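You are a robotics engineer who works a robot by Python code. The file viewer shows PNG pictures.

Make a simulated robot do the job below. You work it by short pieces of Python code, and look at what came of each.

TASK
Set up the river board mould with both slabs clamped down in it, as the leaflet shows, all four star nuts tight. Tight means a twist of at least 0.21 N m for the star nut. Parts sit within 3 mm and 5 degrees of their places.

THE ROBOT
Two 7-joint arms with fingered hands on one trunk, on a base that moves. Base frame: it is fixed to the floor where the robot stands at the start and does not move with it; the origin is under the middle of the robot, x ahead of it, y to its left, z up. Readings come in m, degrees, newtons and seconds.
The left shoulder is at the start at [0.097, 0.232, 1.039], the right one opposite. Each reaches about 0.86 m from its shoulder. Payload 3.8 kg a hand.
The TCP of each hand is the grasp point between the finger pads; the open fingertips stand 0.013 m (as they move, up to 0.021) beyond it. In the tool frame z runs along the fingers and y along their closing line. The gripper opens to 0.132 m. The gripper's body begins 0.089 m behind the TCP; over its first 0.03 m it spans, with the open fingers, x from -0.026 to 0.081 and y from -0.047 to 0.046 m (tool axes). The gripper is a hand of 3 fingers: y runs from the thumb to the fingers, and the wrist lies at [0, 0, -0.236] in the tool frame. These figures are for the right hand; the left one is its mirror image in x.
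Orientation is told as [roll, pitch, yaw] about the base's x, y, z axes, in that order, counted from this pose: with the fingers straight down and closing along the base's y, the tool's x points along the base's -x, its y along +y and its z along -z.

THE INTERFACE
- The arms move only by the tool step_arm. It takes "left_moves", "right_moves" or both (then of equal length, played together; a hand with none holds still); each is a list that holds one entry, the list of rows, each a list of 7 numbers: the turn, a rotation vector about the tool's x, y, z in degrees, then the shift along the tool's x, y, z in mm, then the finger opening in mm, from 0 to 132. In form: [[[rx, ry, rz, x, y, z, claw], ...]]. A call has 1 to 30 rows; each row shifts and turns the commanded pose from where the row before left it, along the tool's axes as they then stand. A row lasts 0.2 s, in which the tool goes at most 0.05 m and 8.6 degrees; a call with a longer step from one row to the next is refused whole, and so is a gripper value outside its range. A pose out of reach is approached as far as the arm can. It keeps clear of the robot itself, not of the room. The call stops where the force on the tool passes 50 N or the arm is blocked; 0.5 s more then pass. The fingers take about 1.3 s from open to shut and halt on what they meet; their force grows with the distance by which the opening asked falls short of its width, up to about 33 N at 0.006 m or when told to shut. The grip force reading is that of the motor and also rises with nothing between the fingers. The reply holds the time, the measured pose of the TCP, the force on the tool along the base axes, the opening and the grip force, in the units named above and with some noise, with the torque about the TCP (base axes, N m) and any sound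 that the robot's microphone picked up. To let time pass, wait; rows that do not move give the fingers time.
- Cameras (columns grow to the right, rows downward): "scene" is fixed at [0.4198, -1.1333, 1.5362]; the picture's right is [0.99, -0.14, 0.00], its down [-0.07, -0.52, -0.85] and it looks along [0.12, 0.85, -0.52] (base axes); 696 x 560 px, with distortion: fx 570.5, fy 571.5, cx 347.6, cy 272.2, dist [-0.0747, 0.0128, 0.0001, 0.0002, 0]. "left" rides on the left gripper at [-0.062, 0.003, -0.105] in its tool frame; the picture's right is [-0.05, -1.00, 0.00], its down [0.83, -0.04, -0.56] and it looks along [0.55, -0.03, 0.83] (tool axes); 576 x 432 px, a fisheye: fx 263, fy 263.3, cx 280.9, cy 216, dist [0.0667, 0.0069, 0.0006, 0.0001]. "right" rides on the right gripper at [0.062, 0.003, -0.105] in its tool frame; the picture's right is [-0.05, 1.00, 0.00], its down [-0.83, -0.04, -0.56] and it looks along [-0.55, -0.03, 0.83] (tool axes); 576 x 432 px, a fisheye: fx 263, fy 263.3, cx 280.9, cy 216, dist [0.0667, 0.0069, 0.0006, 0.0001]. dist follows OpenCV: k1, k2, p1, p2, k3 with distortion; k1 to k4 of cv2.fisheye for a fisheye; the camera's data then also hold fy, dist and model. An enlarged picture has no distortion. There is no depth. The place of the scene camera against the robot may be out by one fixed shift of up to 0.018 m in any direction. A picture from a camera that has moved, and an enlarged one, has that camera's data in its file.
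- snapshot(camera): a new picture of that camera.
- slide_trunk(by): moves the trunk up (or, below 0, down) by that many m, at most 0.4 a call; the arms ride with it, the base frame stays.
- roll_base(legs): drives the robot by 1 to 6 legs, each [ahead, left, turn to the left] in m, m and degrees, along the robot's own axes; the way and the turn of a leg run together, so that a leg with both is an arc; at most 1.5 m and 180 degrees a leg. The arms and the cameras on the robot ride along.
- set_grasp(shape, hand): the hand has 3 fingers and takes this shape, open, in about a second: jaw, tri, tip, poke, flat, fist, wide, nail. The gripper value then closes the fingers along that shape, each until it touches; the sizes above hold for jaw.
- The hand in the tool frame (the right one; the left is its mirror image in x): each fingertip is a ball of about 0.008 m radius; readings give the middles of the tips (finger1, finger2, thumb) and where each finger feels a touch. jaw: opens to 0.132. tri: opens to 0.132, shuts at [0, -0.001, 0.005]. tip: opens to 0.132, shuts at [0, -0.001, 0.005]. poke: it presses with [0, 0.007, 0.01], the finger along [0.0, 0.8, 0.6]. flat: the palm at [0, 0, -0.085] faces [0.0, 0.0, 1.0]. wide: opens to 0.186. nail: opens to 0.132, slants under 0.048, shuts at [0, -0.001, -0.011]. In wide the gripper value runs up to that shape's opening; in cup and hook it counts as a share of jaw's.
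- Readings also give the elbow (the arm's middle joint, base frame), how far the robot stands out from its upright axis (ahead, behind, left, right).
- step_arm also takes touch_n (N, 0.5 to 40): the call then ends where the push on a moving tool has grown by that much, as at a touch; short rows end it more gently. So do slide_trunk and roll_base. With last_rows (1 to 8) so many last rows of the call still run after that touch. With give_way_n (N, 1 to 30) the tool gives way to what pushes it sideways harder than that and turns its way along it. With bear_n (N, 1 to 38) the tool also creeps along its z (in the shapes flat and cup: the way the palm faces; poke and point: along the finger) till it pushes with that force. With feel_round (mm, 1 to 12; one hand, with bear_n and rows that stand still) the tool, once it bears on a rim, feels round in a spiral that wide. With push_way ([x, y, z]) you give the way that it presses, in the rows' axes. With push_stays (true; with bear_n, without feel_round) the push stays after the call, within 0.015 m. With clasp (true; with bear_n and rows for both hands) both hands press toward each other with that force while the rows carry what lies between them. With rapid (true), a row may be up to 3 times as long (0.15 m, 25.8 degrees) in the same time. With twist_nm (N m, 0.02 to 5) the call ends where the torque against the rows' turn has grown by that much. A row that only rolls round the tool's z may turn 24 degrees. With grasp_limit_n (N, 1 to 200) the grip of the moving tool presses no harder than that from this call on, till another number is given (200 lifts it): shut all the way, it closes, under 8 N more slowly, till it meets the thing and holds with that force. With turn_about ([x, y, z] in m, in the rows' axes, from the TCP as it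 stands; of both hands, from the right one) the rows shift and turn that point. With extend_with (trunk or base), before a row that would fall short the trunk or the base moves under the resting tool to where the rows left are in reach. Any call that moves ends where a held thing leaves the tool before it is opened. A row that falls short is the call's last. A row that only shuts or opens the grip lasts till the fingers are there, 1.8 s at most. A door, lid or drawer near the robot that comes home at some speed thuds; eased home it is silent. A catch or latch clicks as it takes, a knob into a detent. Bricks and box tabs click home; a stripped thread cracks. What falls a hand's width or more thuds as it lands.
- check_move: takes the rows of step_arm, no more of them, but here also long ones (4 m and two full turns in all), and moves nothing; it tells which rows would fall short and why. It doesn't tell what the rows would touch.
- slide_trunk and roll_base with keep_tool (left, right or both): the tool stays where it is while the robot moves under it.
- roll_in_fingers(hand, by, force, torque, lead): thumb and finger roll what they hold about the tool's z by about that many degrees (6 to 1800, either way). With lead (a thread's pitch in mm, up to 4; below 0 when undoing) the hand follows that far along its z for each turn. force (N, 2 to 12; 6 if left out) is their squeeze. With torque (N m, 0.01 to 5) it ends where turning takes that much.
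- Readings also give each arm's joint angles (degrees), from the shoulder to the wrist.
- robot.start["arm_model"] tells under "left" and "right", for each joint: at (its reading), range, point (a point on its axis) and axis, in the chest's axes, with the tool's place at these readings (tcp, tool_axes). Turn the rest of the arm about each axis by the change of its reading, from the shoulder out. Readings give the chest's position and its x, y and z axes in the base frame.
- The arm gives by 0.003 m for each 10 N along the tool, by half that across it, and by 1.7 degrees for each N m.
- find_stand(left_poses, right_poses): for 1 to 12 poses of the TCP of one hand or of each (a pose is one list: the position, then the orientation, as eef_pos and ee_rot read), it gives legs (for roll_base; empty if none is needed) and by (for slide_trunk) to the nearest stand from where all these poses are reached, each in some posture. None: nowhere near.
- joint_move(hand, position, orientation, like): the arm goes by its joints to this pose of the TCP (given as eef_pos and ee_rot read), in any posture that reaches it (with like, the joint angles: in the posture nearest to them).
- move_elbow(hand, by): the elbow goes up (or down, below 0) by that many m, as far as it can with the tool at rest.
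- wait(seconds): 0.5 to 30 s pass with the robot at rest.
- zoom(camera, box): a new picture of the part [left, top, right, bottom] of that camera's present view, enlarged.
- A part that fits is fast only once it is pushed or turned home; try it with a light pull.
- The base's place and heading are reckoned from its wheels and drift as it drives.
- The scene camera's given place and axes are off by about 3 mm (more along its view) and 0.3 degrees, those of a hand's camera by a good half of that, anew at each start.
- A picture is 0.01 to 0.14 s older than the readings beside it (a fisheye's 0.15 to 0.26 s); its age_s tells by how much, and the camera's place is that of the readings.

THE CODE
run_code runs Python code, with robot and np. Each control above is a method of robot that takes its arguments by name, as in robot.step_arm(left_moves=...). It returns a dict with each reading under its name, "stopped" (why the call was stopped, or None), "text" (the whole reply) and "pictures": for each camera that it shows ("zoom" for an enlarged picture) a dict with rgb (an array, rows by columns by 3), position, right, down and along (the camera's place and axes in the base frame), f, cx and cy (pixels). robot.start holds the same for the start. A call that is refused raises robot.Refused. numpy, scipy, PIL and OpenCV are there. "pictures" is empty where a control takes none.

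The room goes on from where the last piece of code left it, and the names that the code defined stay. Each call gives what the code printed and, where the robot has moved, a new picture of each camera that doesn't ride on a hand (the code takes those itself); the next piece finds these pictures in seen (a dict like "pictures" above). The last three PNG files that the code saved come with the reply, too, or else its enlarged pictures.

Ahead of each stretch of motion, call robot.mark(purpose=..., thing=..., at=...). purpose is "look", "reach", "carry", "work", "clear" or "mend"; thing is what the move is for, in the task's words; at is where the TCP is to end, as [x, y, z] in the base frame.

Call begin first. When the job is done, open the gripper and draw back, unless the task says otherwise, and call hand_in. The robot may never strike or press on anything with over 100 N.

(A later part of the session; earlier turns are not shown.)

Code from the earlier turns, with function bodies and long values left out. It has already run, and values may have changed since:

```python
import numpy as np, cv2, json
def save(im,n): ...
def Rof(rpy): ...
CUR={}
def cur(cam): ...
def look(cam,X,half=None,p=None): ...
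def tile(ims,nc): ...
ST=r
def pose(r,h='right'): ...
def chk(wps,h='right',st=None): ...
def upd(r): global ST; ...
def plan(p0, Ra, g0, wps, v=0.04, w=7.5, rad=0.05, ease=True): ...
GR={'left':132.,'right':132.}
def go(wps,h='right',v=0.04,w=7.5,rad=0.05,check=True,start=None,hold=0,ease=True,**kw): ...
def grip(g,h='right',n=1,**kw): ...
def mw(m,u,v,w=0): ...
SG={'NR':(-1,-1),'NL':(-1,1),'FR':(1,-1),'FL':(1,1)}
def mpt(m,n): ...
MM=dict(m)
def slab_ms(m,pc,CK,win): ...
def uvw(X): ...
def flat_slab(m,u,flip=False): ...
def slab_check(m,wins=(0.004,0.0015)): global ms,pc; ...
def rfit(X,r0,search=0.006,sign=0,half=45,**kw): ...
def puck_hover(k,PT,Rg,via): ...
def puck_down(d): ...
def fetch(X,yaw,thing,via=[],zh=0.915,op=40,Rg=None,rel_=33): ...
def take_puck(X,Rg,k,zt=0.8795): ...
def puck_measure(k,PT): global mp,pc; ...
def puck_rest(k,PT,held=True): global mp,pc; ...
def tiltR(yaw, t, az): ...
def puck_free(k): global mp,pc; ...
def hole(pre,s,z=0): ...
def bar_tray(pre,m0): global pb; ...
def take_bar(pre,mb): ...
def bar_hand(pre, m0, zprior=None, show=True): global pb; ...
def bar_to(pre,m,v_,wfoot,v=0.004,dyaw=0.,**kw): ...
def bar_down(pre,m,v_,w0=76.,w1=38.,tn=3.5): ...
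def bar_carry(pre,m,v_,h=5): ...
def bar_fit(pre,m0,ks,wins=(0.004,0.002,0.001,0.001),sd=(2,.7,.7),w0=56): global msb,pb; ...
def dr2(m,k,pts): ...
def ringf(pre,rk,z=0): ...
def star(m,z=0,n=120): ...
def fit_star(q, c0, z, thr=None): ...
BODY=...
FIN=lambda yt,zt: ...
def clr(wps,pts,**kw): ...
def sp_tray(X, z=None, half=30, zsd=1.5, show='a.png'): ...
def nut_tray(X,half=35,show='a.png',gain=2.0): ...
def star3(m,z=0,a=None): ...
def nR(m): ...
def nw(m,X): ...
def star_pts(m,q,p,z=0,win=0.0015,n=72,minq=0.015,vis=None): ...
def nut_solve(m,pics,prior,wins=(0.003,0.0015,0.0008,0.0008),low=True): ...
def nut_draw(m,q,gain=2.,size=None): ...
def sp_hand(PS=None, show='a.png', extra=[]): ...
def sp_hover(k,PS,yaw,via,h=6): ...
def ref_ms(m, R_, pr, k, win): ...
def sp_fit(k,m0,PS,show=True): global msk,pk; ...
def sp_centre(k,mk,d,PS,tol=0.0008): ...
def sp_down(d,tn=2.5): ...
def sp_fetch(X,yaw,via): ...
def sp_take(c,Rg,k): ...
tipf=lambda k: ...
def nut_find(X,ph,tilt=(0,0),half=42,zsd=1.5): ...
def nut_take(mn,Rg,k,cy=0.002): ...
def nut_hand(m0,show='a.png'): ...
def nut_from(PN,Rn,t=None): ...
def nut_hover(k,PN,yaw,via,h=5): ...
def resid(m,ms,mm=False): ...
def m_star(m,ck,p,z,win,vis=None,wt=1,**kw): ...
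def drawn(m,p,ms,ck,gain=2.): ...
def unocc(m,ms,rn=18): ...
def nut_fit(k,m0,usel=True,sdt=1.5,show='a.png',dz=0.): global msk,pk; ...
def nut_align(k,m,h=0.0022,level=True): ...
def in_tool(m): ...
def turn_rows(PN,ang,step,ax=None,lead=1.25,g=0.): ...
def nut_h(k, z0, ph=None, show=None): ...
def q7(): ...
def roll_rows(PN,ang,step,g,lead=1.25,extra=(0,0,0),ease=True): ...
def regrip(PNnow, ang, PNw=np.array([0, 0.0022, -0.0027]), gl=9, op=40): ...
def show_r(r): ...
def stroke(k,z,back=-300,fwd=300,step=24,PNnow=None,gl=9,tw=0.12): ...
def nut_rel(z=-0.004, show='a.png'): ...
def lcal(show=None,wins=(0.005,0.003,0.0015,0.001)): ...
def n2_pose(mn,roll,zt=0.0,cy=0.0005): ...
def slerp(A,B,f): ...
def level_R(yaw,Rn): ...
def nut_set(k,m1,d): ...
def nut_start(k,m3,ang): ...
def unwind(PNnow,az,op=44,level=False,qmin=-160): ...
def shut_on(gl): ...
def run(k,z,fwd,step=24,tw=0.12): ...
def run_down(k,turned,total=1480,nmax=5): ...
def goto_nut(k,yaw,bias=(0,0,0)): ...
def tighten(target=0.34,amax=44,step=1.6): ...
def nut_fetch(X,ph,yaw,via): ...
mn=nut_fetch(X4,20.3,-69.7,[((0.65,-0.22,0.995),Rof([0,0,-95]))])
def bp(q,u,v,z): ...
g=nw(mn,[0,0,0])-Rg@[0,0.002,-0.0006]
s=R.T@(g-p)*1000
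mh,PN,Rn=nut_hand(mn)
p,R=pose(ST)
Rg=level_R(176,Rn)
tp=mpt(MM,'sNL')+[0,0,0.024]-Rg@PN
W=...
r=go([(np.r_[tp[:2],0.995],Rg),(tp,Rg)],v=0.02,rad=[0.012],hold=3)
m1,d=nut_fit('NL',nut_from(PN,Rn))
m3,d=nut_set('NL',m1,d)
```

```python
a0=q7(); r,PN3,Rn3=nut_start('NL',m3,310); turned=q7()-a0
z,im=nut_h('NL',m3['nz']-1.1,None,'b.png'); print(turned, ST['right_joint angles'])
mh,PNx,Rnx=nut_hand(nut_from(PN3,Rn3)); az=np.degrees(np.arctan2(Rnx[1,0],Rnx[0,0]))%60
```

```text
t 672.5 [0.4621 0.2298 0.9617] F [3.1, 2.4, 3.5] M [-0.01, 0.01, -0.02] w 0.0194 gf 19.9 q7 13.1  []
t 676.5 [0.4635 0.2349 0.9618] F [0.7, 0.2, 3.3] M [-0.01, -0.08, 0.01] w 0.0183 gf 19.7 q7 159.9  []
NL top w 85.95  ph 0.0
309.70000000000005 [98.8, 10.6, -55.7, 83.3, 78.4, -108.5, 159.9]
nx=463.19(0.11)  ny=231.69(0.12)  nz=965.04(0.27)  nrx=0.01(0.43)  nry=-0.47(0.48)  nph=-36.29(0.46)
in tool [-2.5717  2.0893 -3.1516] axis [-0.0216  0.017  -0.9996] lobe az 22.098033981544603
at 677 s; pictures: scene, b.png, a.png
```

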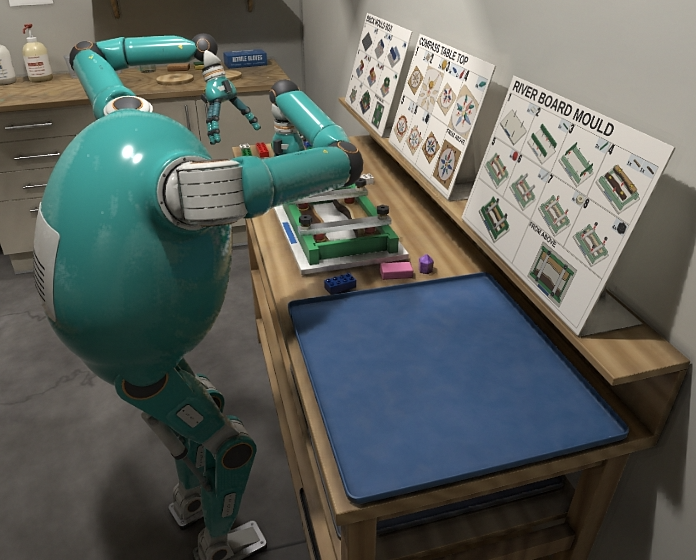

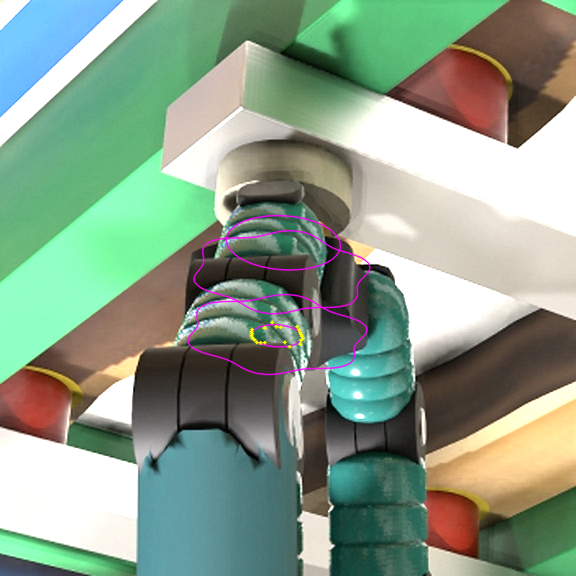

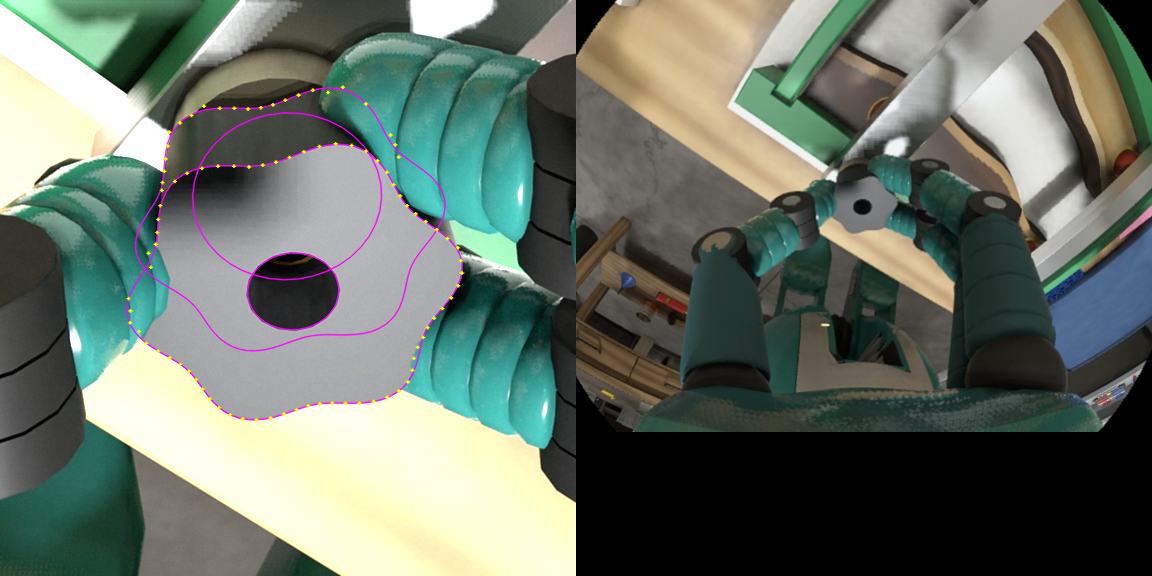

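```python
unwind(PNx,az,level=True); print(ST['right_joint angles'],ST['right_ee_rot']); lcal(); z,im0=nut_h('NL',965.0,(-36.3)%60)
assert z-MM['z']<85.6
im=shut_on(9); a0=q7()
r,z,im2=run('NL',z,300); turned+=q7()-a0; print(turned, ST['right_joint angles']); save(tile([im0,im,im2],3),'b.png')
```

```text
t 681.0 [0.462  0.2338 0.9621] F [-0.4, -0.1, 0.6] M [-0.03, -0.03, -0.02] w 0.0455 gf 0.0 q7 -145.7  []
[105.5, 16.2, -65.4, 86.2, 87.7, -97.9, -145.7] [-0.1, 0.0, 173.8]
left camera moved [ 0.13  0.04  0.01 -0.01  0.01 -0.01]
NL top w 85.10  ph 23.9
nut in tool [ 0.2  0.8 -3.5] lobe az 28.3 world ph 25.5
t 682.9 [0.4619 0.2342 0.9622] F [-0.3, -0.4, -0.1] M [-0.01, -0.01, -0.01] w 0.0251 gf 6.8 q7 -146.0  []
t 686.2 [0.4618 0.233  0.9604] F [3.9, -0.4, 1.2] M [-0.01, -0.05, 0.03] w 0.0239 gf 8.7 q7 154.4  []
NL top w 83.47  ph 0.0
610.1 [104.8, 15.6, -64.9, 85.8, 87.0, -98.5, 154.4]
at 686 s; pictures: scene, b.png
```

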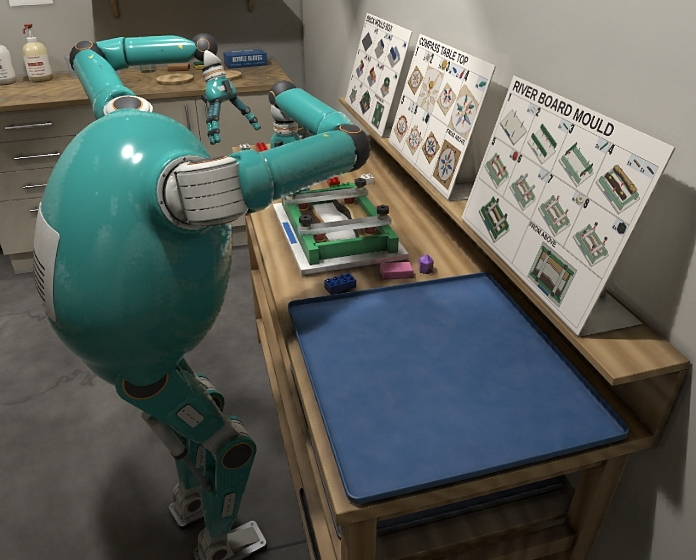

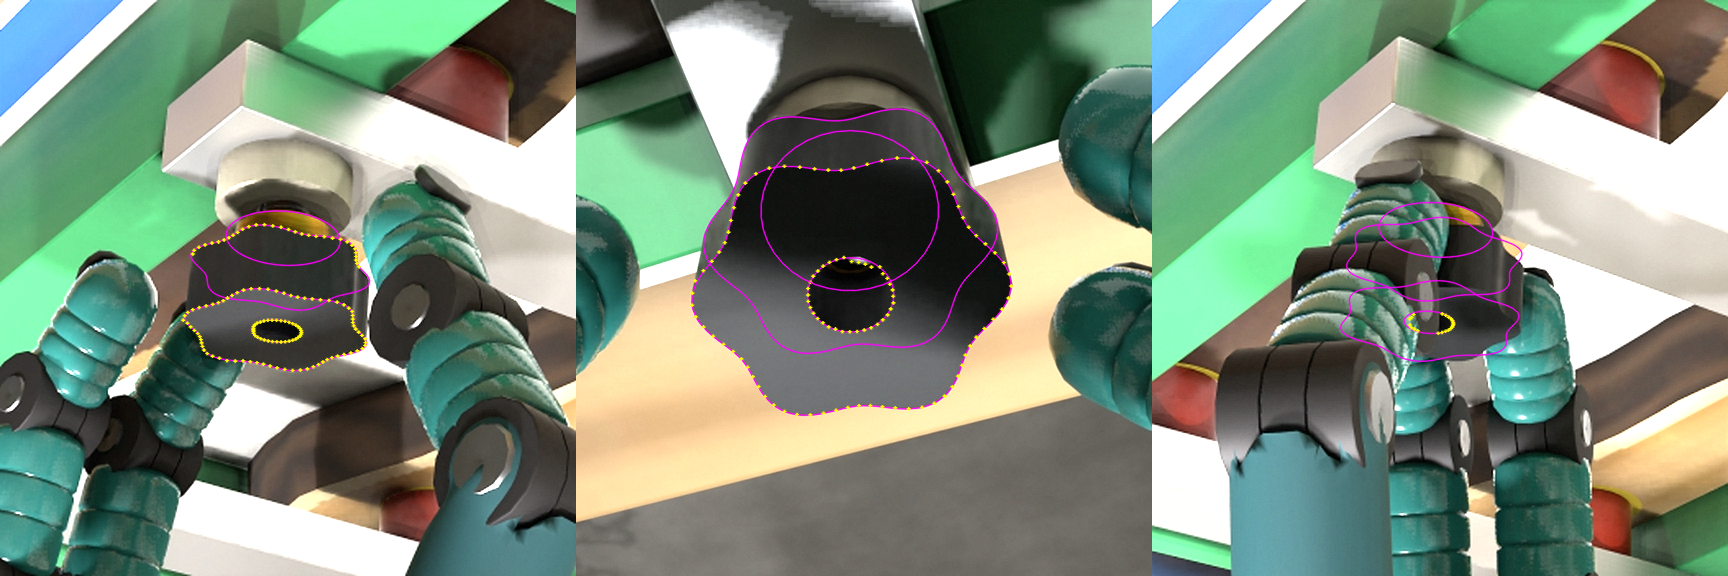

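```python
r,turned=run_down('NL',turned); print(ST['right_joint angles'])
```

```text
nut in tool [-0.7  3.1 -2.6] lobe az 23.3 world ph 30.2
t 690.5 [0.4613 0.2344 0.9595] F [0.3, -0.3, -0.4] M [-0.01, -0.01, 0.02] w 0.0439 gf 0.0 q7 -152.9  []
nut in tool [ 0.2  1.5 -2.4] lobe az 28.8 world ph 31.8
t 692.2 [0.4621 0.2346 0.9616] F [0.4, -2.6, -0.6] M [-0.01, 0.03, 0.01] w 0.0243 gf 9.6 q7 -153.1  []
t 695.4 [0.461  0.2338 0.9606] F [3.2, -0.2, 0.2] M [-0.02, -0.02, 0.01] w 0.0243 gf 9.3 q7 147.7  []
NL top w 83.22  ph 0.0
turned 910.9
nut in tool [-0.3  2.3 -3.3] lobe az 27.6 world ph 32.6
t 699.7 [0.4619 0.2367 0.9605] F [-0.3, -0.2, 0.1] M [0.01, 0.0, -0.01] w 0.044 gf 0.1 q7 -155.8  []
nut in tool [ 0.3  2.8 -2.9] lobe az 26.2 world ph 37.0
t 701.5 [0.4617 0.2353 0.9599] F [0.2, -1.7, 0.3] M [-0.03, -0.01, -0.01] w 0.0247 gf 7.6 q7 -159.2  []
t 704.7 [0.4602 0.2343 0.9565] F [0.7, -3.4, 0.4] M [-0.05, -0.04, 0.0] w 0.0254 gf 10.0 q7 141.3  []
NL top w 81.82  ph 0.0
turned 1211.4
nut in tool [ 0.7  3.  -3.8] lobe az 33.6 world ph 33.0
t 709.0 [0.4647 0.2351 0.9592] F [0.2, 0.3, 0.0] M [0.01, 0.05, 0.03] w 0.0437 gf 0.2 q7 -156.3  []
nut in tool [-1.4  2.2 -3.2] lobe az 28.8 world ph 34.6
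t 710.4 [0.4637 0.235  0.9592] F [-0.7, 1.0, 1.0] M [0.01, 0.04, 0.0] w 0.0239 gf 10.3 q7 -155.8  []
t 712.7 [0.4649 0.2303 0.9576] F [2.2, 1.9, -0.3] M [0.04, -0.02, 0.03] w 0.0235 gf 10.0 q7 23.9  []
NL top w 81.67  ph 0.0
t 716.8 [0.4608 0.2333 0.9573] F [0.6, -0.5, -0.3] M [-0.01, 0.01, -0.01] w 0.0217 gf 10.0 q7 155.1 stopped in row 18 (right hand): the torque grew by the amount asked; the commanded pose is now the measured one []
NL top w 81.93  ph 0.0
turned 1522.3000000000002
[104.1, 15.2, -64.5, 85.6, 86.5, -98.9, 155.1]
at 717 s; pictures: scene, b.png
```

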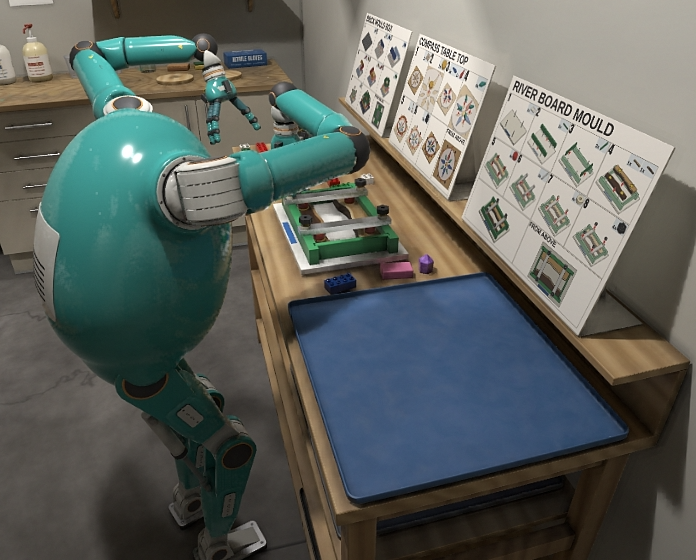

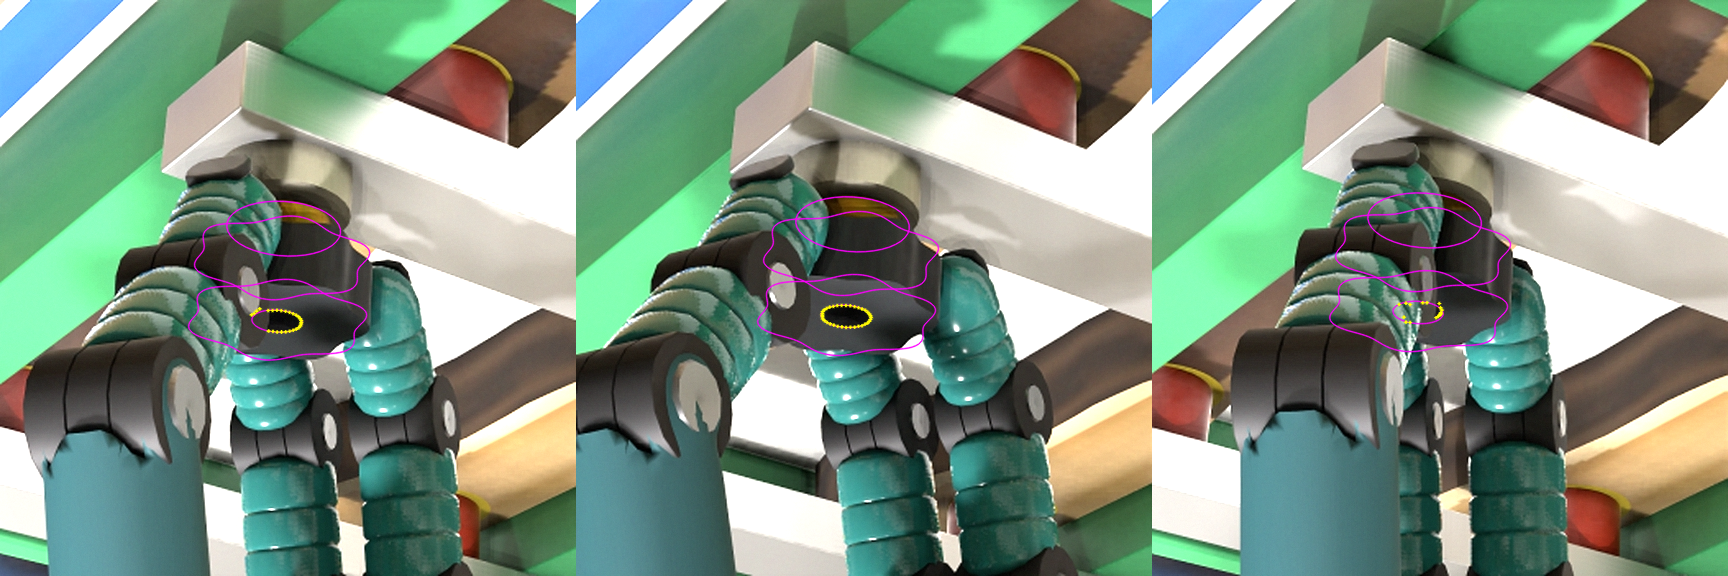

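```python
PNx,az,ph,_=nut_rel(show=None); unwind(PNx,az,qmin=40); lcal(); z,im0=nut_h('NL',961.1,ph,'b.png'); shut_on(200); r=tighten(0.37)
```

```text
nut in tool [ 0.2  3.  -2.8] lobe az 19.9 world ph 32.7
t 719.0 [0.4619 0.2316 0.9593] F [-0.2, 0.1, -0.2] M [0.0, 0.02, 0.0] w 0.0429 gf 0.0 q7 85.1  []
left camera moved [ 0.33  0.03 -0.41 -0.05 -0.01 -0.02]
NL top w 80.98  ph 33.1
nut in tool [-1.   2.3 -1.8] lobe az 25.9 world ph 36.9
t 720.6 [0.4622 0.2305 0.9593] F [0.2, -0.7, 0.7] M [0.06, -0.03, 0.1] w 0.0246 gf 33.0 q7 81.3  []
nut in tool [ 0.5  2.7 -3.1] lobe az 33.9 world ph 32.8
t 730.3 [0.4616 0.2332 0.9583] F [-0.5, 3.9, -0.8] M [-0.02, -0.04, 0.3] w 0.0241 gf 33.1 q7 124.7  []
nut in tool [-1.4  2.6 -3.2] lobe az 16.4 world ph 7.0
hand turned 43.4, nut 25.8, twist now 0.29
at 730 s; pictures: scene, b.png, a.png
```

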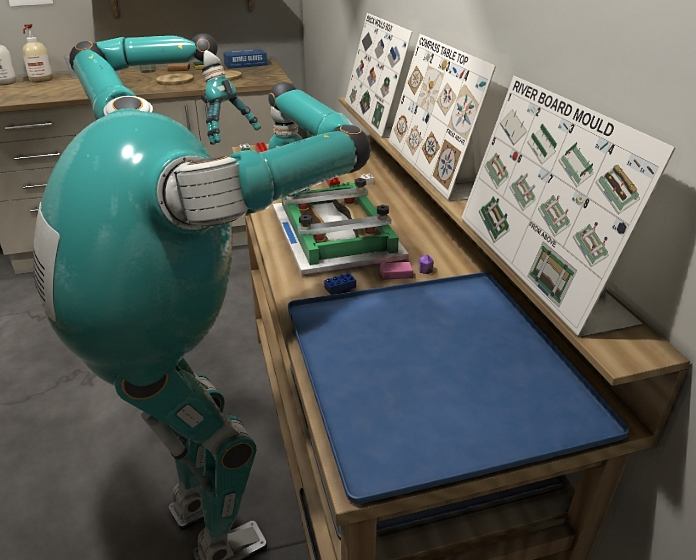

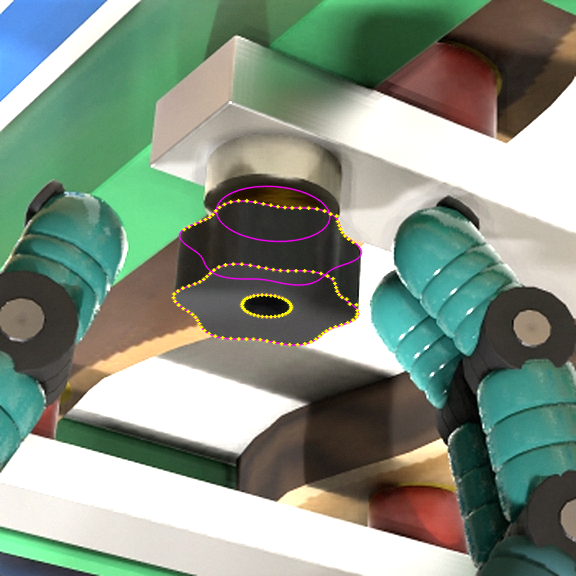

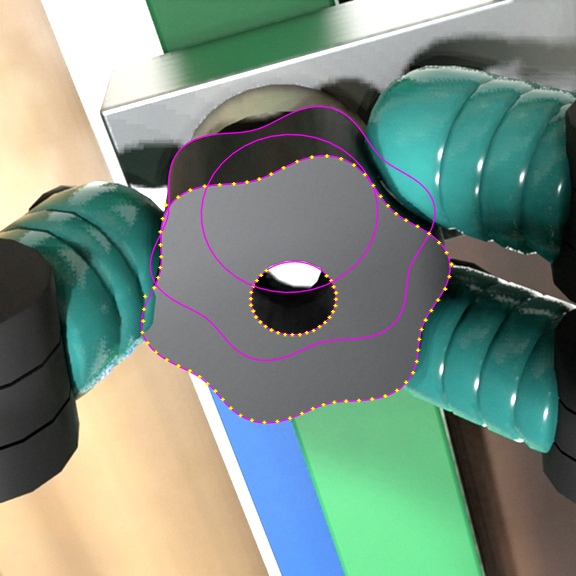

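```python
r=tighten(0.42,amax=8,step=1.4)
print([robot.snapshot(camera='right').get('right_moment') for i in range(4)])
```

```text
nut in tool [-1.4  2.6 -3.2] lobe az 16.4 world ph 7.0
t 732.4 [0.4617 0.2347 0.9581] F [0.0, 0.8, 0.1] M [-0.01, -0.04, 0.4] w 0.0241 gf 33.0 q7 132.1  []
nut in tool [-1.7  2.7 -3.2] lobe az 13.8 world ph 1.8
hand turned 7.4, nut 5.2, twist now 0.40
[None, None, None, None]
at 732 s; pictures: scene, a.png
```

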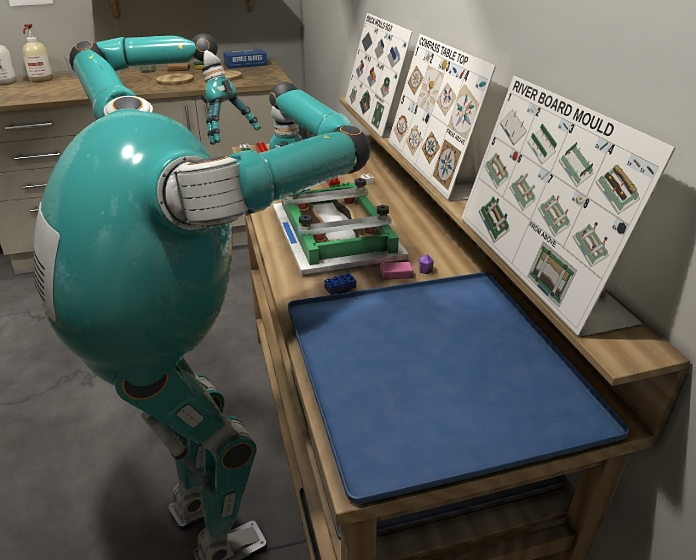

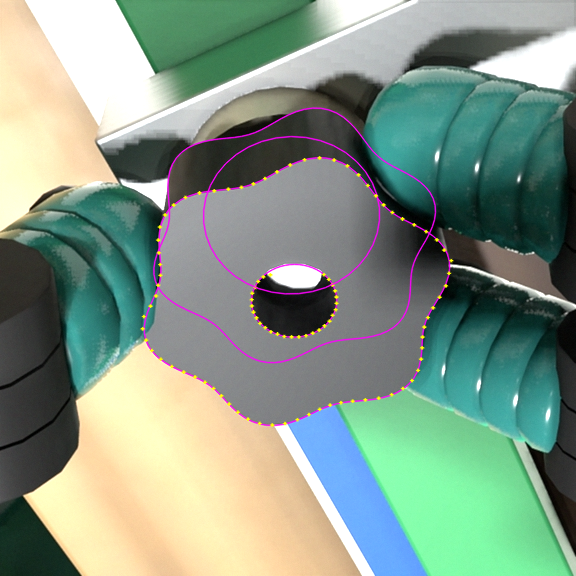

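```python
print(ST['right_ee_rot'])
r=goto_nut('FL',-119.5); print(q7()); im=shut_on(200); save(im,'b.png')
r=tighten(0.38,amax=18,step=1.5)
```

```text
[-0.3, -0.2, -104.4]
t 734.1 pos [0.4612 0.2352 0.9589] rot [-0.3, -0.2, -104.9] F [-0.2, -0.5, 0.6] M [-0.01, 0.02, 0.0] w 0.043 gf 0.1 q [104.4, 15.5, -64.7, 85.6, 86.9, -98.6, 132.7] stopped: None
   > right joints allow a turn about the tool's z of: [40.0, -300.0]
   tips [[0.0118, 0.0299, 0.0051], [-0.012, 0.0302, 0.0051], [0.0001, -0.0313, 0.0044]]
t 736.6 pos [0.649  0.2584 0.9602] rot [0.2, 0.0, -119.6] F [-0.6, 0.4, -0.2] M [-0.03, 0.0, 0.01] w 0.0447 gf 0.1 q [107.9, 13.4, -64.7, 43.8, 83.4, -96.0, 108.6] stopped: None
   > right joints allow a turn about the tool's z of: [60.0, -280.0]
108.6
nut in tool [ 0.7  2.4 -1.4] lobe az 29.3 world ph 31.1
t 738.1 [0.6499 0.2593 0.9561] F [-1.9, 0.5, -0.1] M [-0.02, -0.01, -0.02] w 0.0243 gf 23.4 q7 108.2  []
nut in tool [-0.6  1.6 -3.4] lobe az 29.3 world ph 31.0
t 742.2 [0.6509 0.2602 0.9562] F [0.7, 6.2, -0.7] M [-0.01, -0.03, 0.36] w 0.0237 gf 33.0 q7 125.6  []
nut in tool [-0.4  2.  -4.4] lobe az 15.1 world ph 27.9
hand turned 17.4, nut 3.0, twist now 0.35
at 742 s; pictures: scene, b.png, a.png
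```

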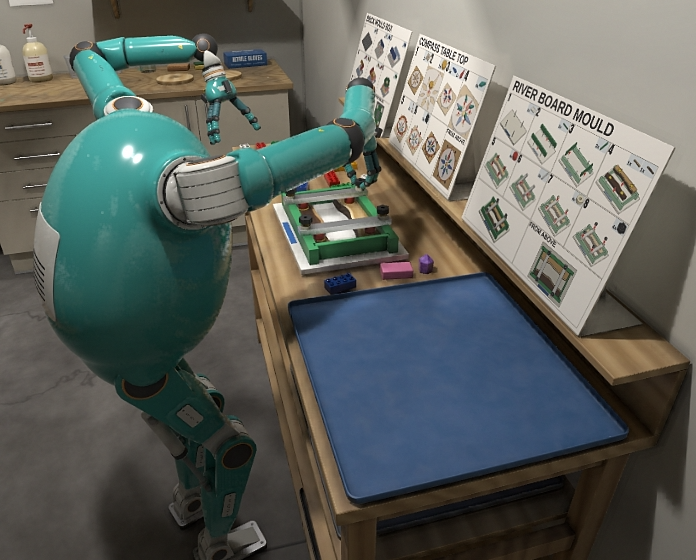

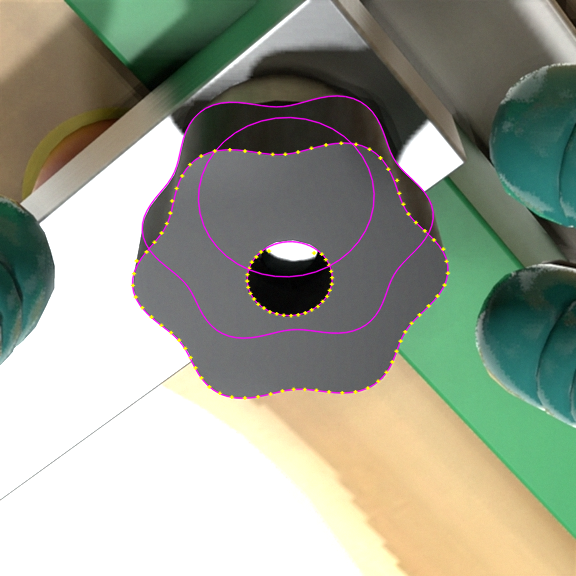

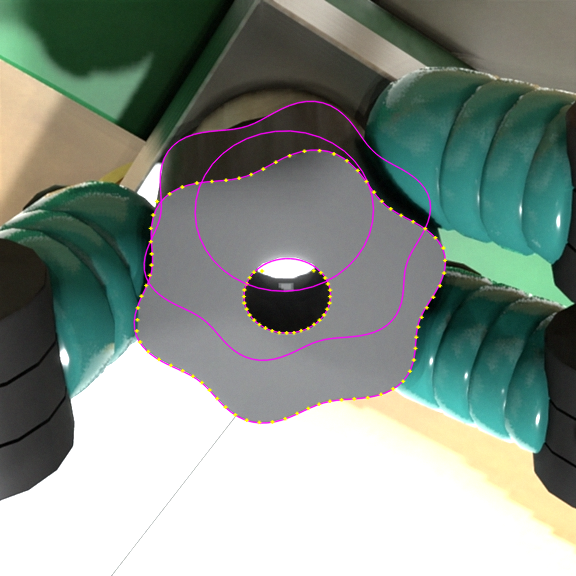

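```python
p,R=pose(ST); E=np.array([0.60,0.15,1.09])
W=[((p[0],p[1],1.0),R,50),(E,R,110)]
print(chk([(a,b) for a,b,c in W]), min(clr([(a,b) for a,b,c in W],BODY)))
robot.mark(purpose='clear',thing='star nut',at=[float(x) for x in E])
grip(46); p,R=pose(ST); W=[((p[0],p[1],1.01),R,50),(E,R,110)]
r=go(W,v=0.03,rad=[0.02],hold=1)
cur('right'); cur('left'); save(tile([CUR['right']['rgb'],CUR['left']['rgb']],2),'a.png')
```

```text
every row is in reach
right fingertips at the last pose, as now bent (base frame): [[0.62, 0.144, 1.087], [0.602, 0.128, 1.086], [0.586, 0.163, 1.088]] 0.044
t 744.2 pos [0.6508 0.2605 0.956 ] rot [0.1, 0.3, -136.4] F [0.5, 0.2, -0.9] M [0.01, 0.01, 0.01] w 0.0466 gf 0.1 q [107.3, 12.9, -63.6, 43.2, 82.0, -96.0, 124.9] stopped: None
   > right joints allow a turn about the tool's z of: [40.0, -290.0]
   tips [[0.0124, 0.031, 0.0047], [-0.0122, 0.0314, 0.0052], [0.0002, -0.0315, 0.0037]]
t 746.5 pos [0.5987 0.1496 1.0919] rot [0.4, 0.0, -138.0] F [0.4, -0.8, 0.3] M [-0.02, 0.04, 0.01] w 0.1076 gf 0.1 q [119.0, 39.6, -69.2, 82.7, 105.5, -101.5, 146.1] stopped: None
   > right joints allow a turn about the tool's z of: [30.0, -320.0]
at 746 s; pictures: scene, a.png
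```

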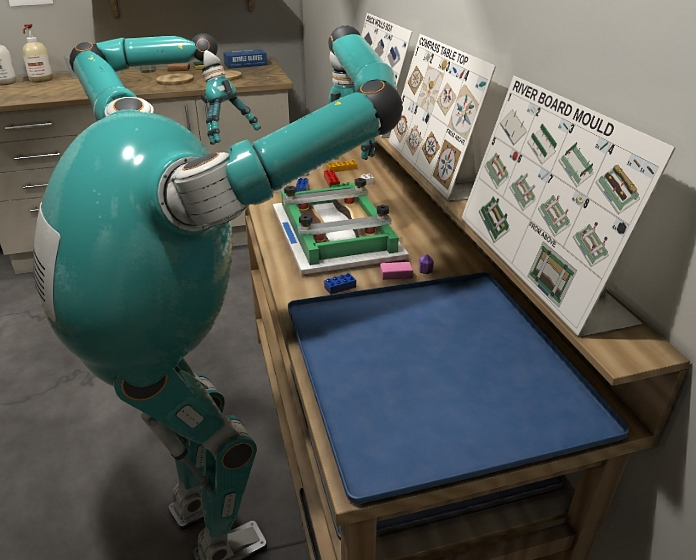

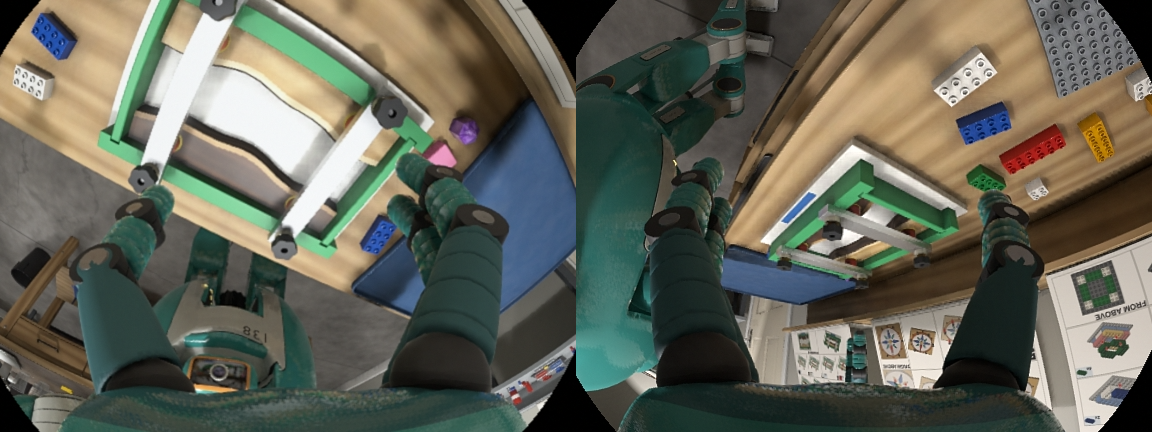

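```python
lcal()
ims=[]
for k,ph in (('NR',57.),('FR',21.5),('FL',28.),('NL',2.)):
    z,im=nut_h(k,961.0,ph); ims.append(cv2.resize(im,(480,480)))
save(tile(ims,4),'a.png')
q=look('right',mw(MM,0,0,30),150); 
zz=robot.zoom(camera='scene',box=[500,215,625,315])['pictures']['zoom']['rgb']; z2=robot.zoom(camera='scene',box=[265,165,415,285])['pictures']['zoom']['rgb']
save(tile([q['rgb'],zz,z2],3),'b.png')
s0=robot.start['pictures']['scene']['rgb']; s1=robot.snapshot(camera='scene')['pictures']['scene']['rgb']
save(np.hstack([cv2.resize(s[120:320,225:450],None,fx=4,fy=4,interpolation=cv2.INTER_CUBIC) for s in (s0,s1)]),'c.png')
```

```text
left camera moved [0.01 0.08 0.11 0.   0.03 0.02]
NR top w 81.02  ph 57.8
FR top w 81.12  ph 22.0
FL top w 81.17  ph 28.9
NL top w 81.07  ph 2.8
at 746 s; pictures: a.png, c.png
```

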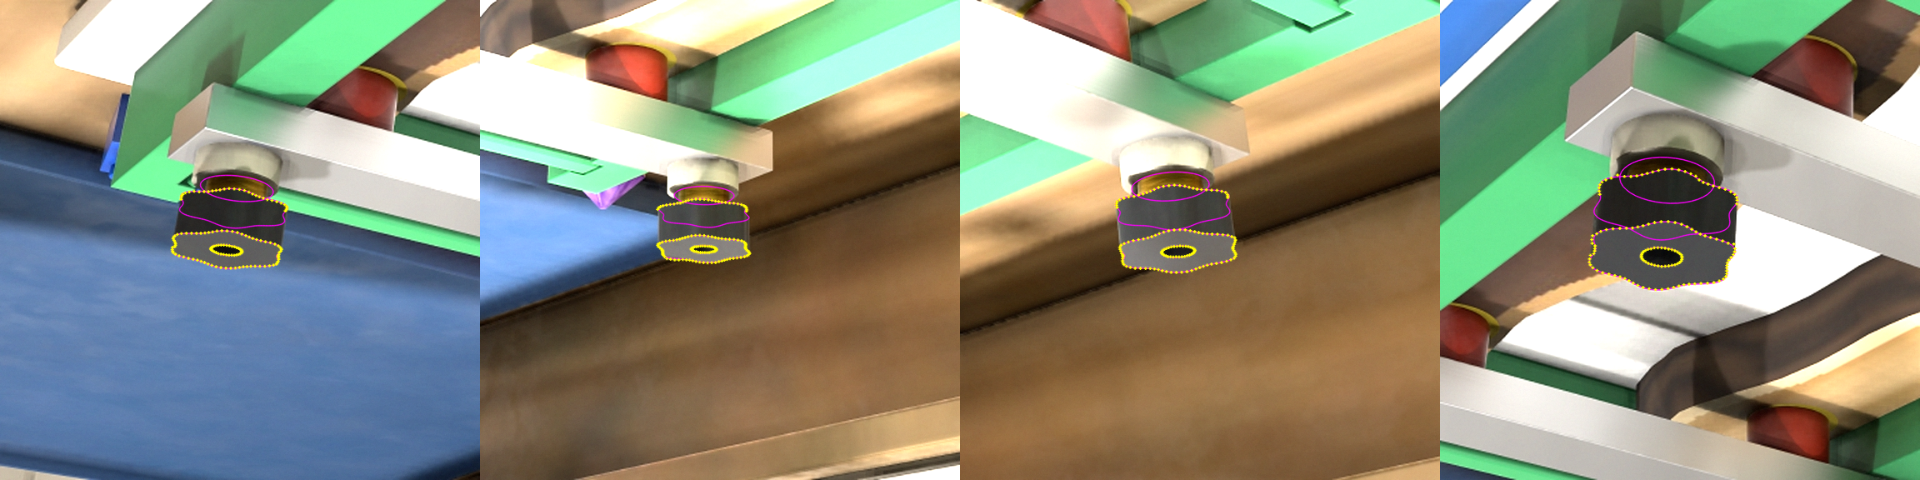

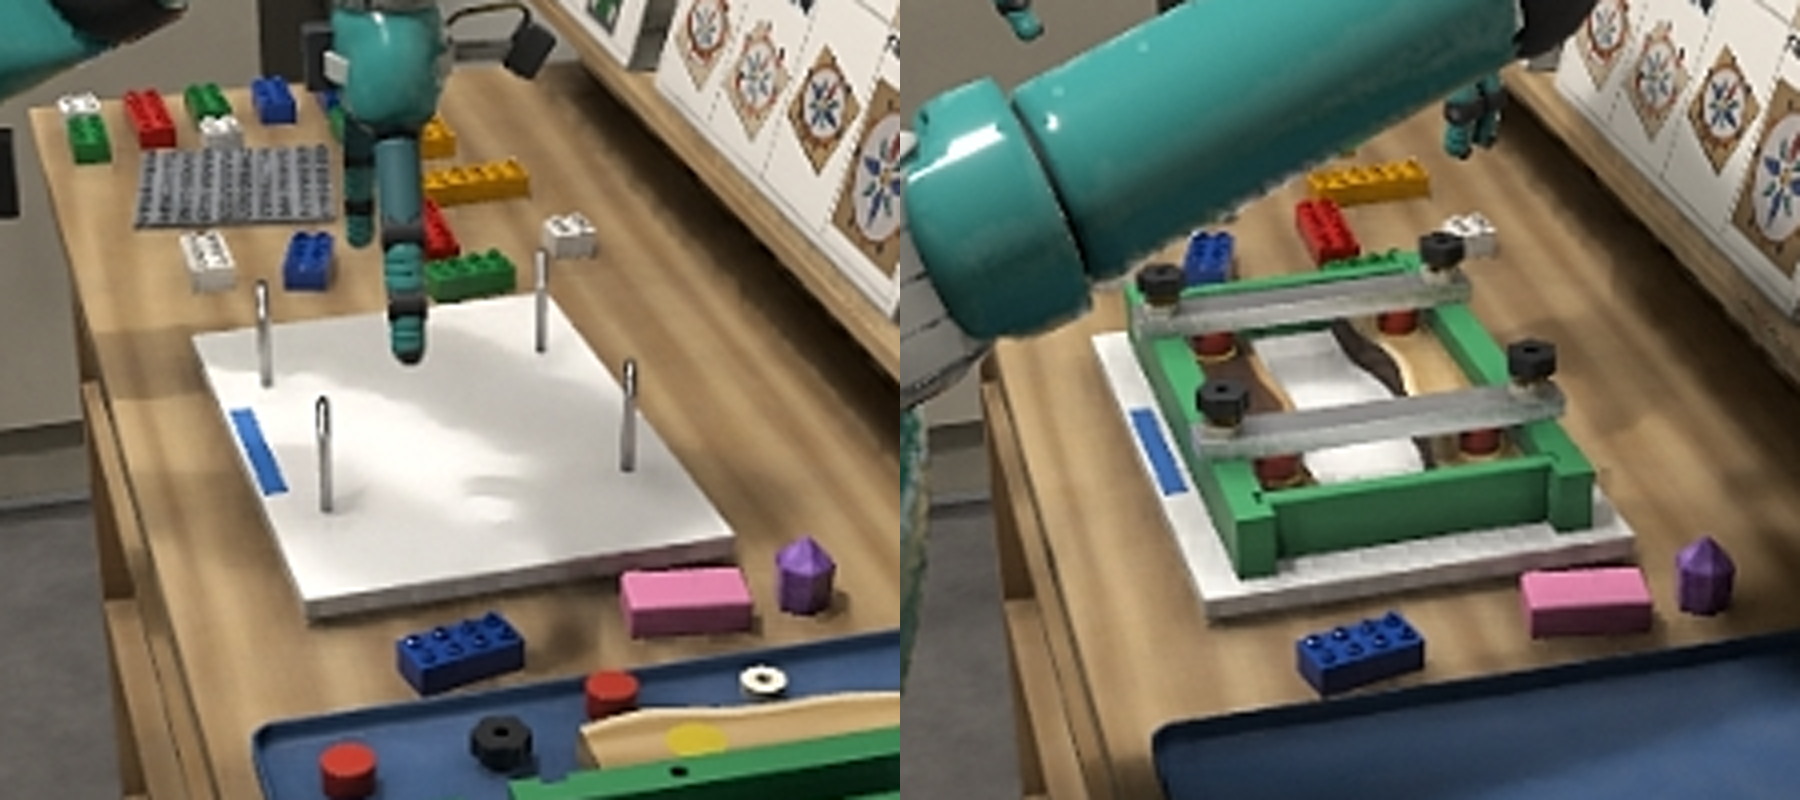

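```python
print(q['rgb'].shape,zz.shape,z2.shape)
save(cv2.resize(q['rgb'],(900,900),interpolation=cv2.INTER_CUBIC),'a.png')
z3=robot.zoom(camera='scene',box=[455,70,680,340])['pictures']['zoom']['rgb']
save(np.hstack([cv2.resize(z3,(int(900*z3.shape[1]/z3.shape[0]),900),interpolation=cv2.INTER_CUBIC),cv2.resize(zz,(int(900*zz.shape[1]/zz.shape[0]),900),interpolation=cv2.INTER_CUBIC)])[:,:1990],'b.png')
```

```text
(576, 576, 3) (562, 696, 3) (562, 696, 3)
at 746 s; pictures: a.png, b.png
```

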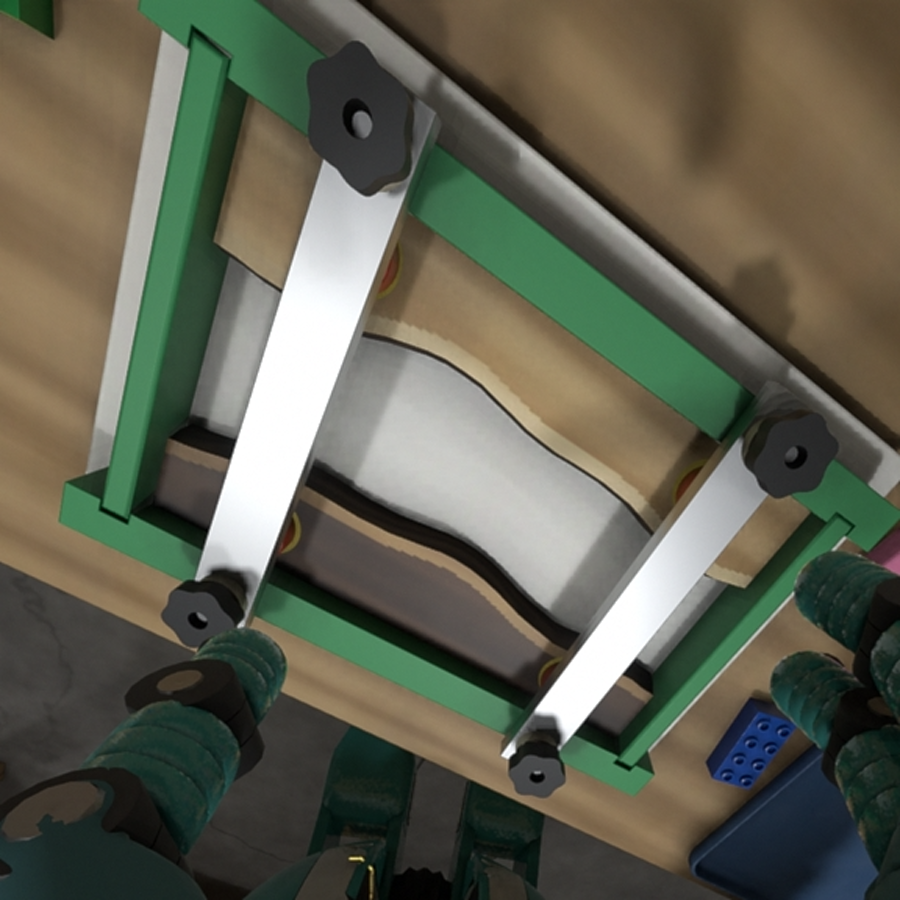

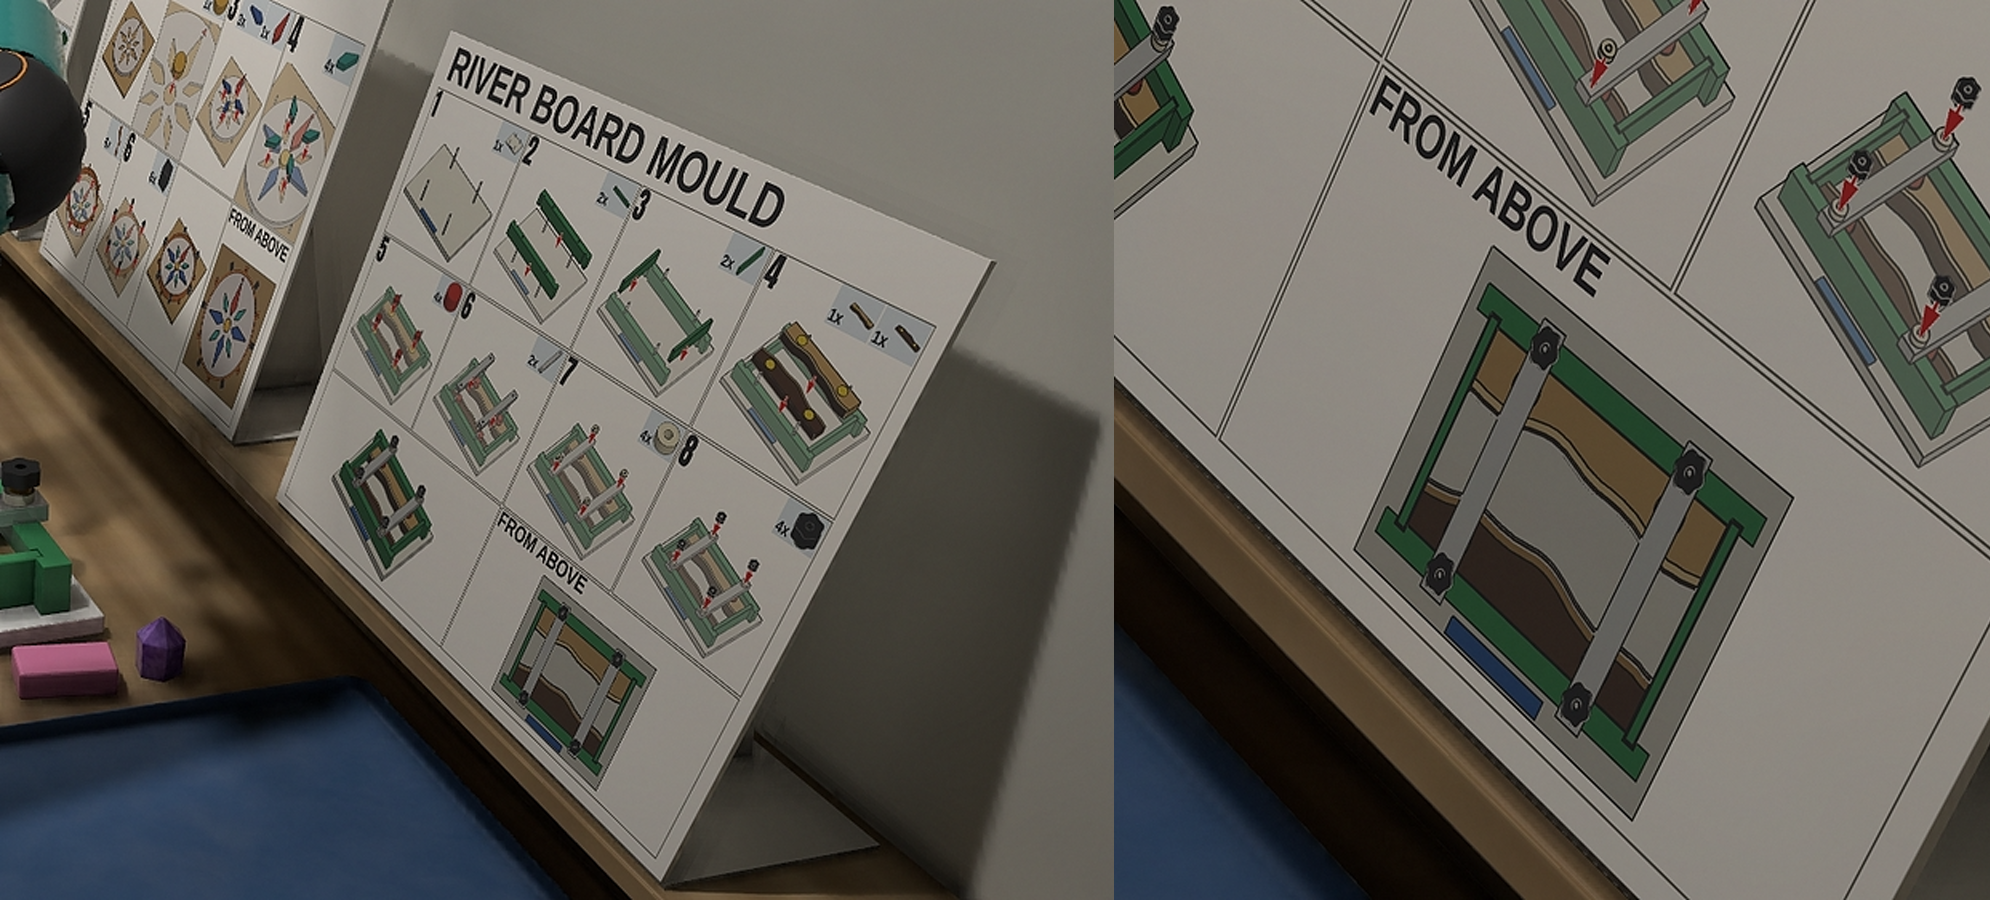

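Request:
hand_in()

```text
Handed in.
```

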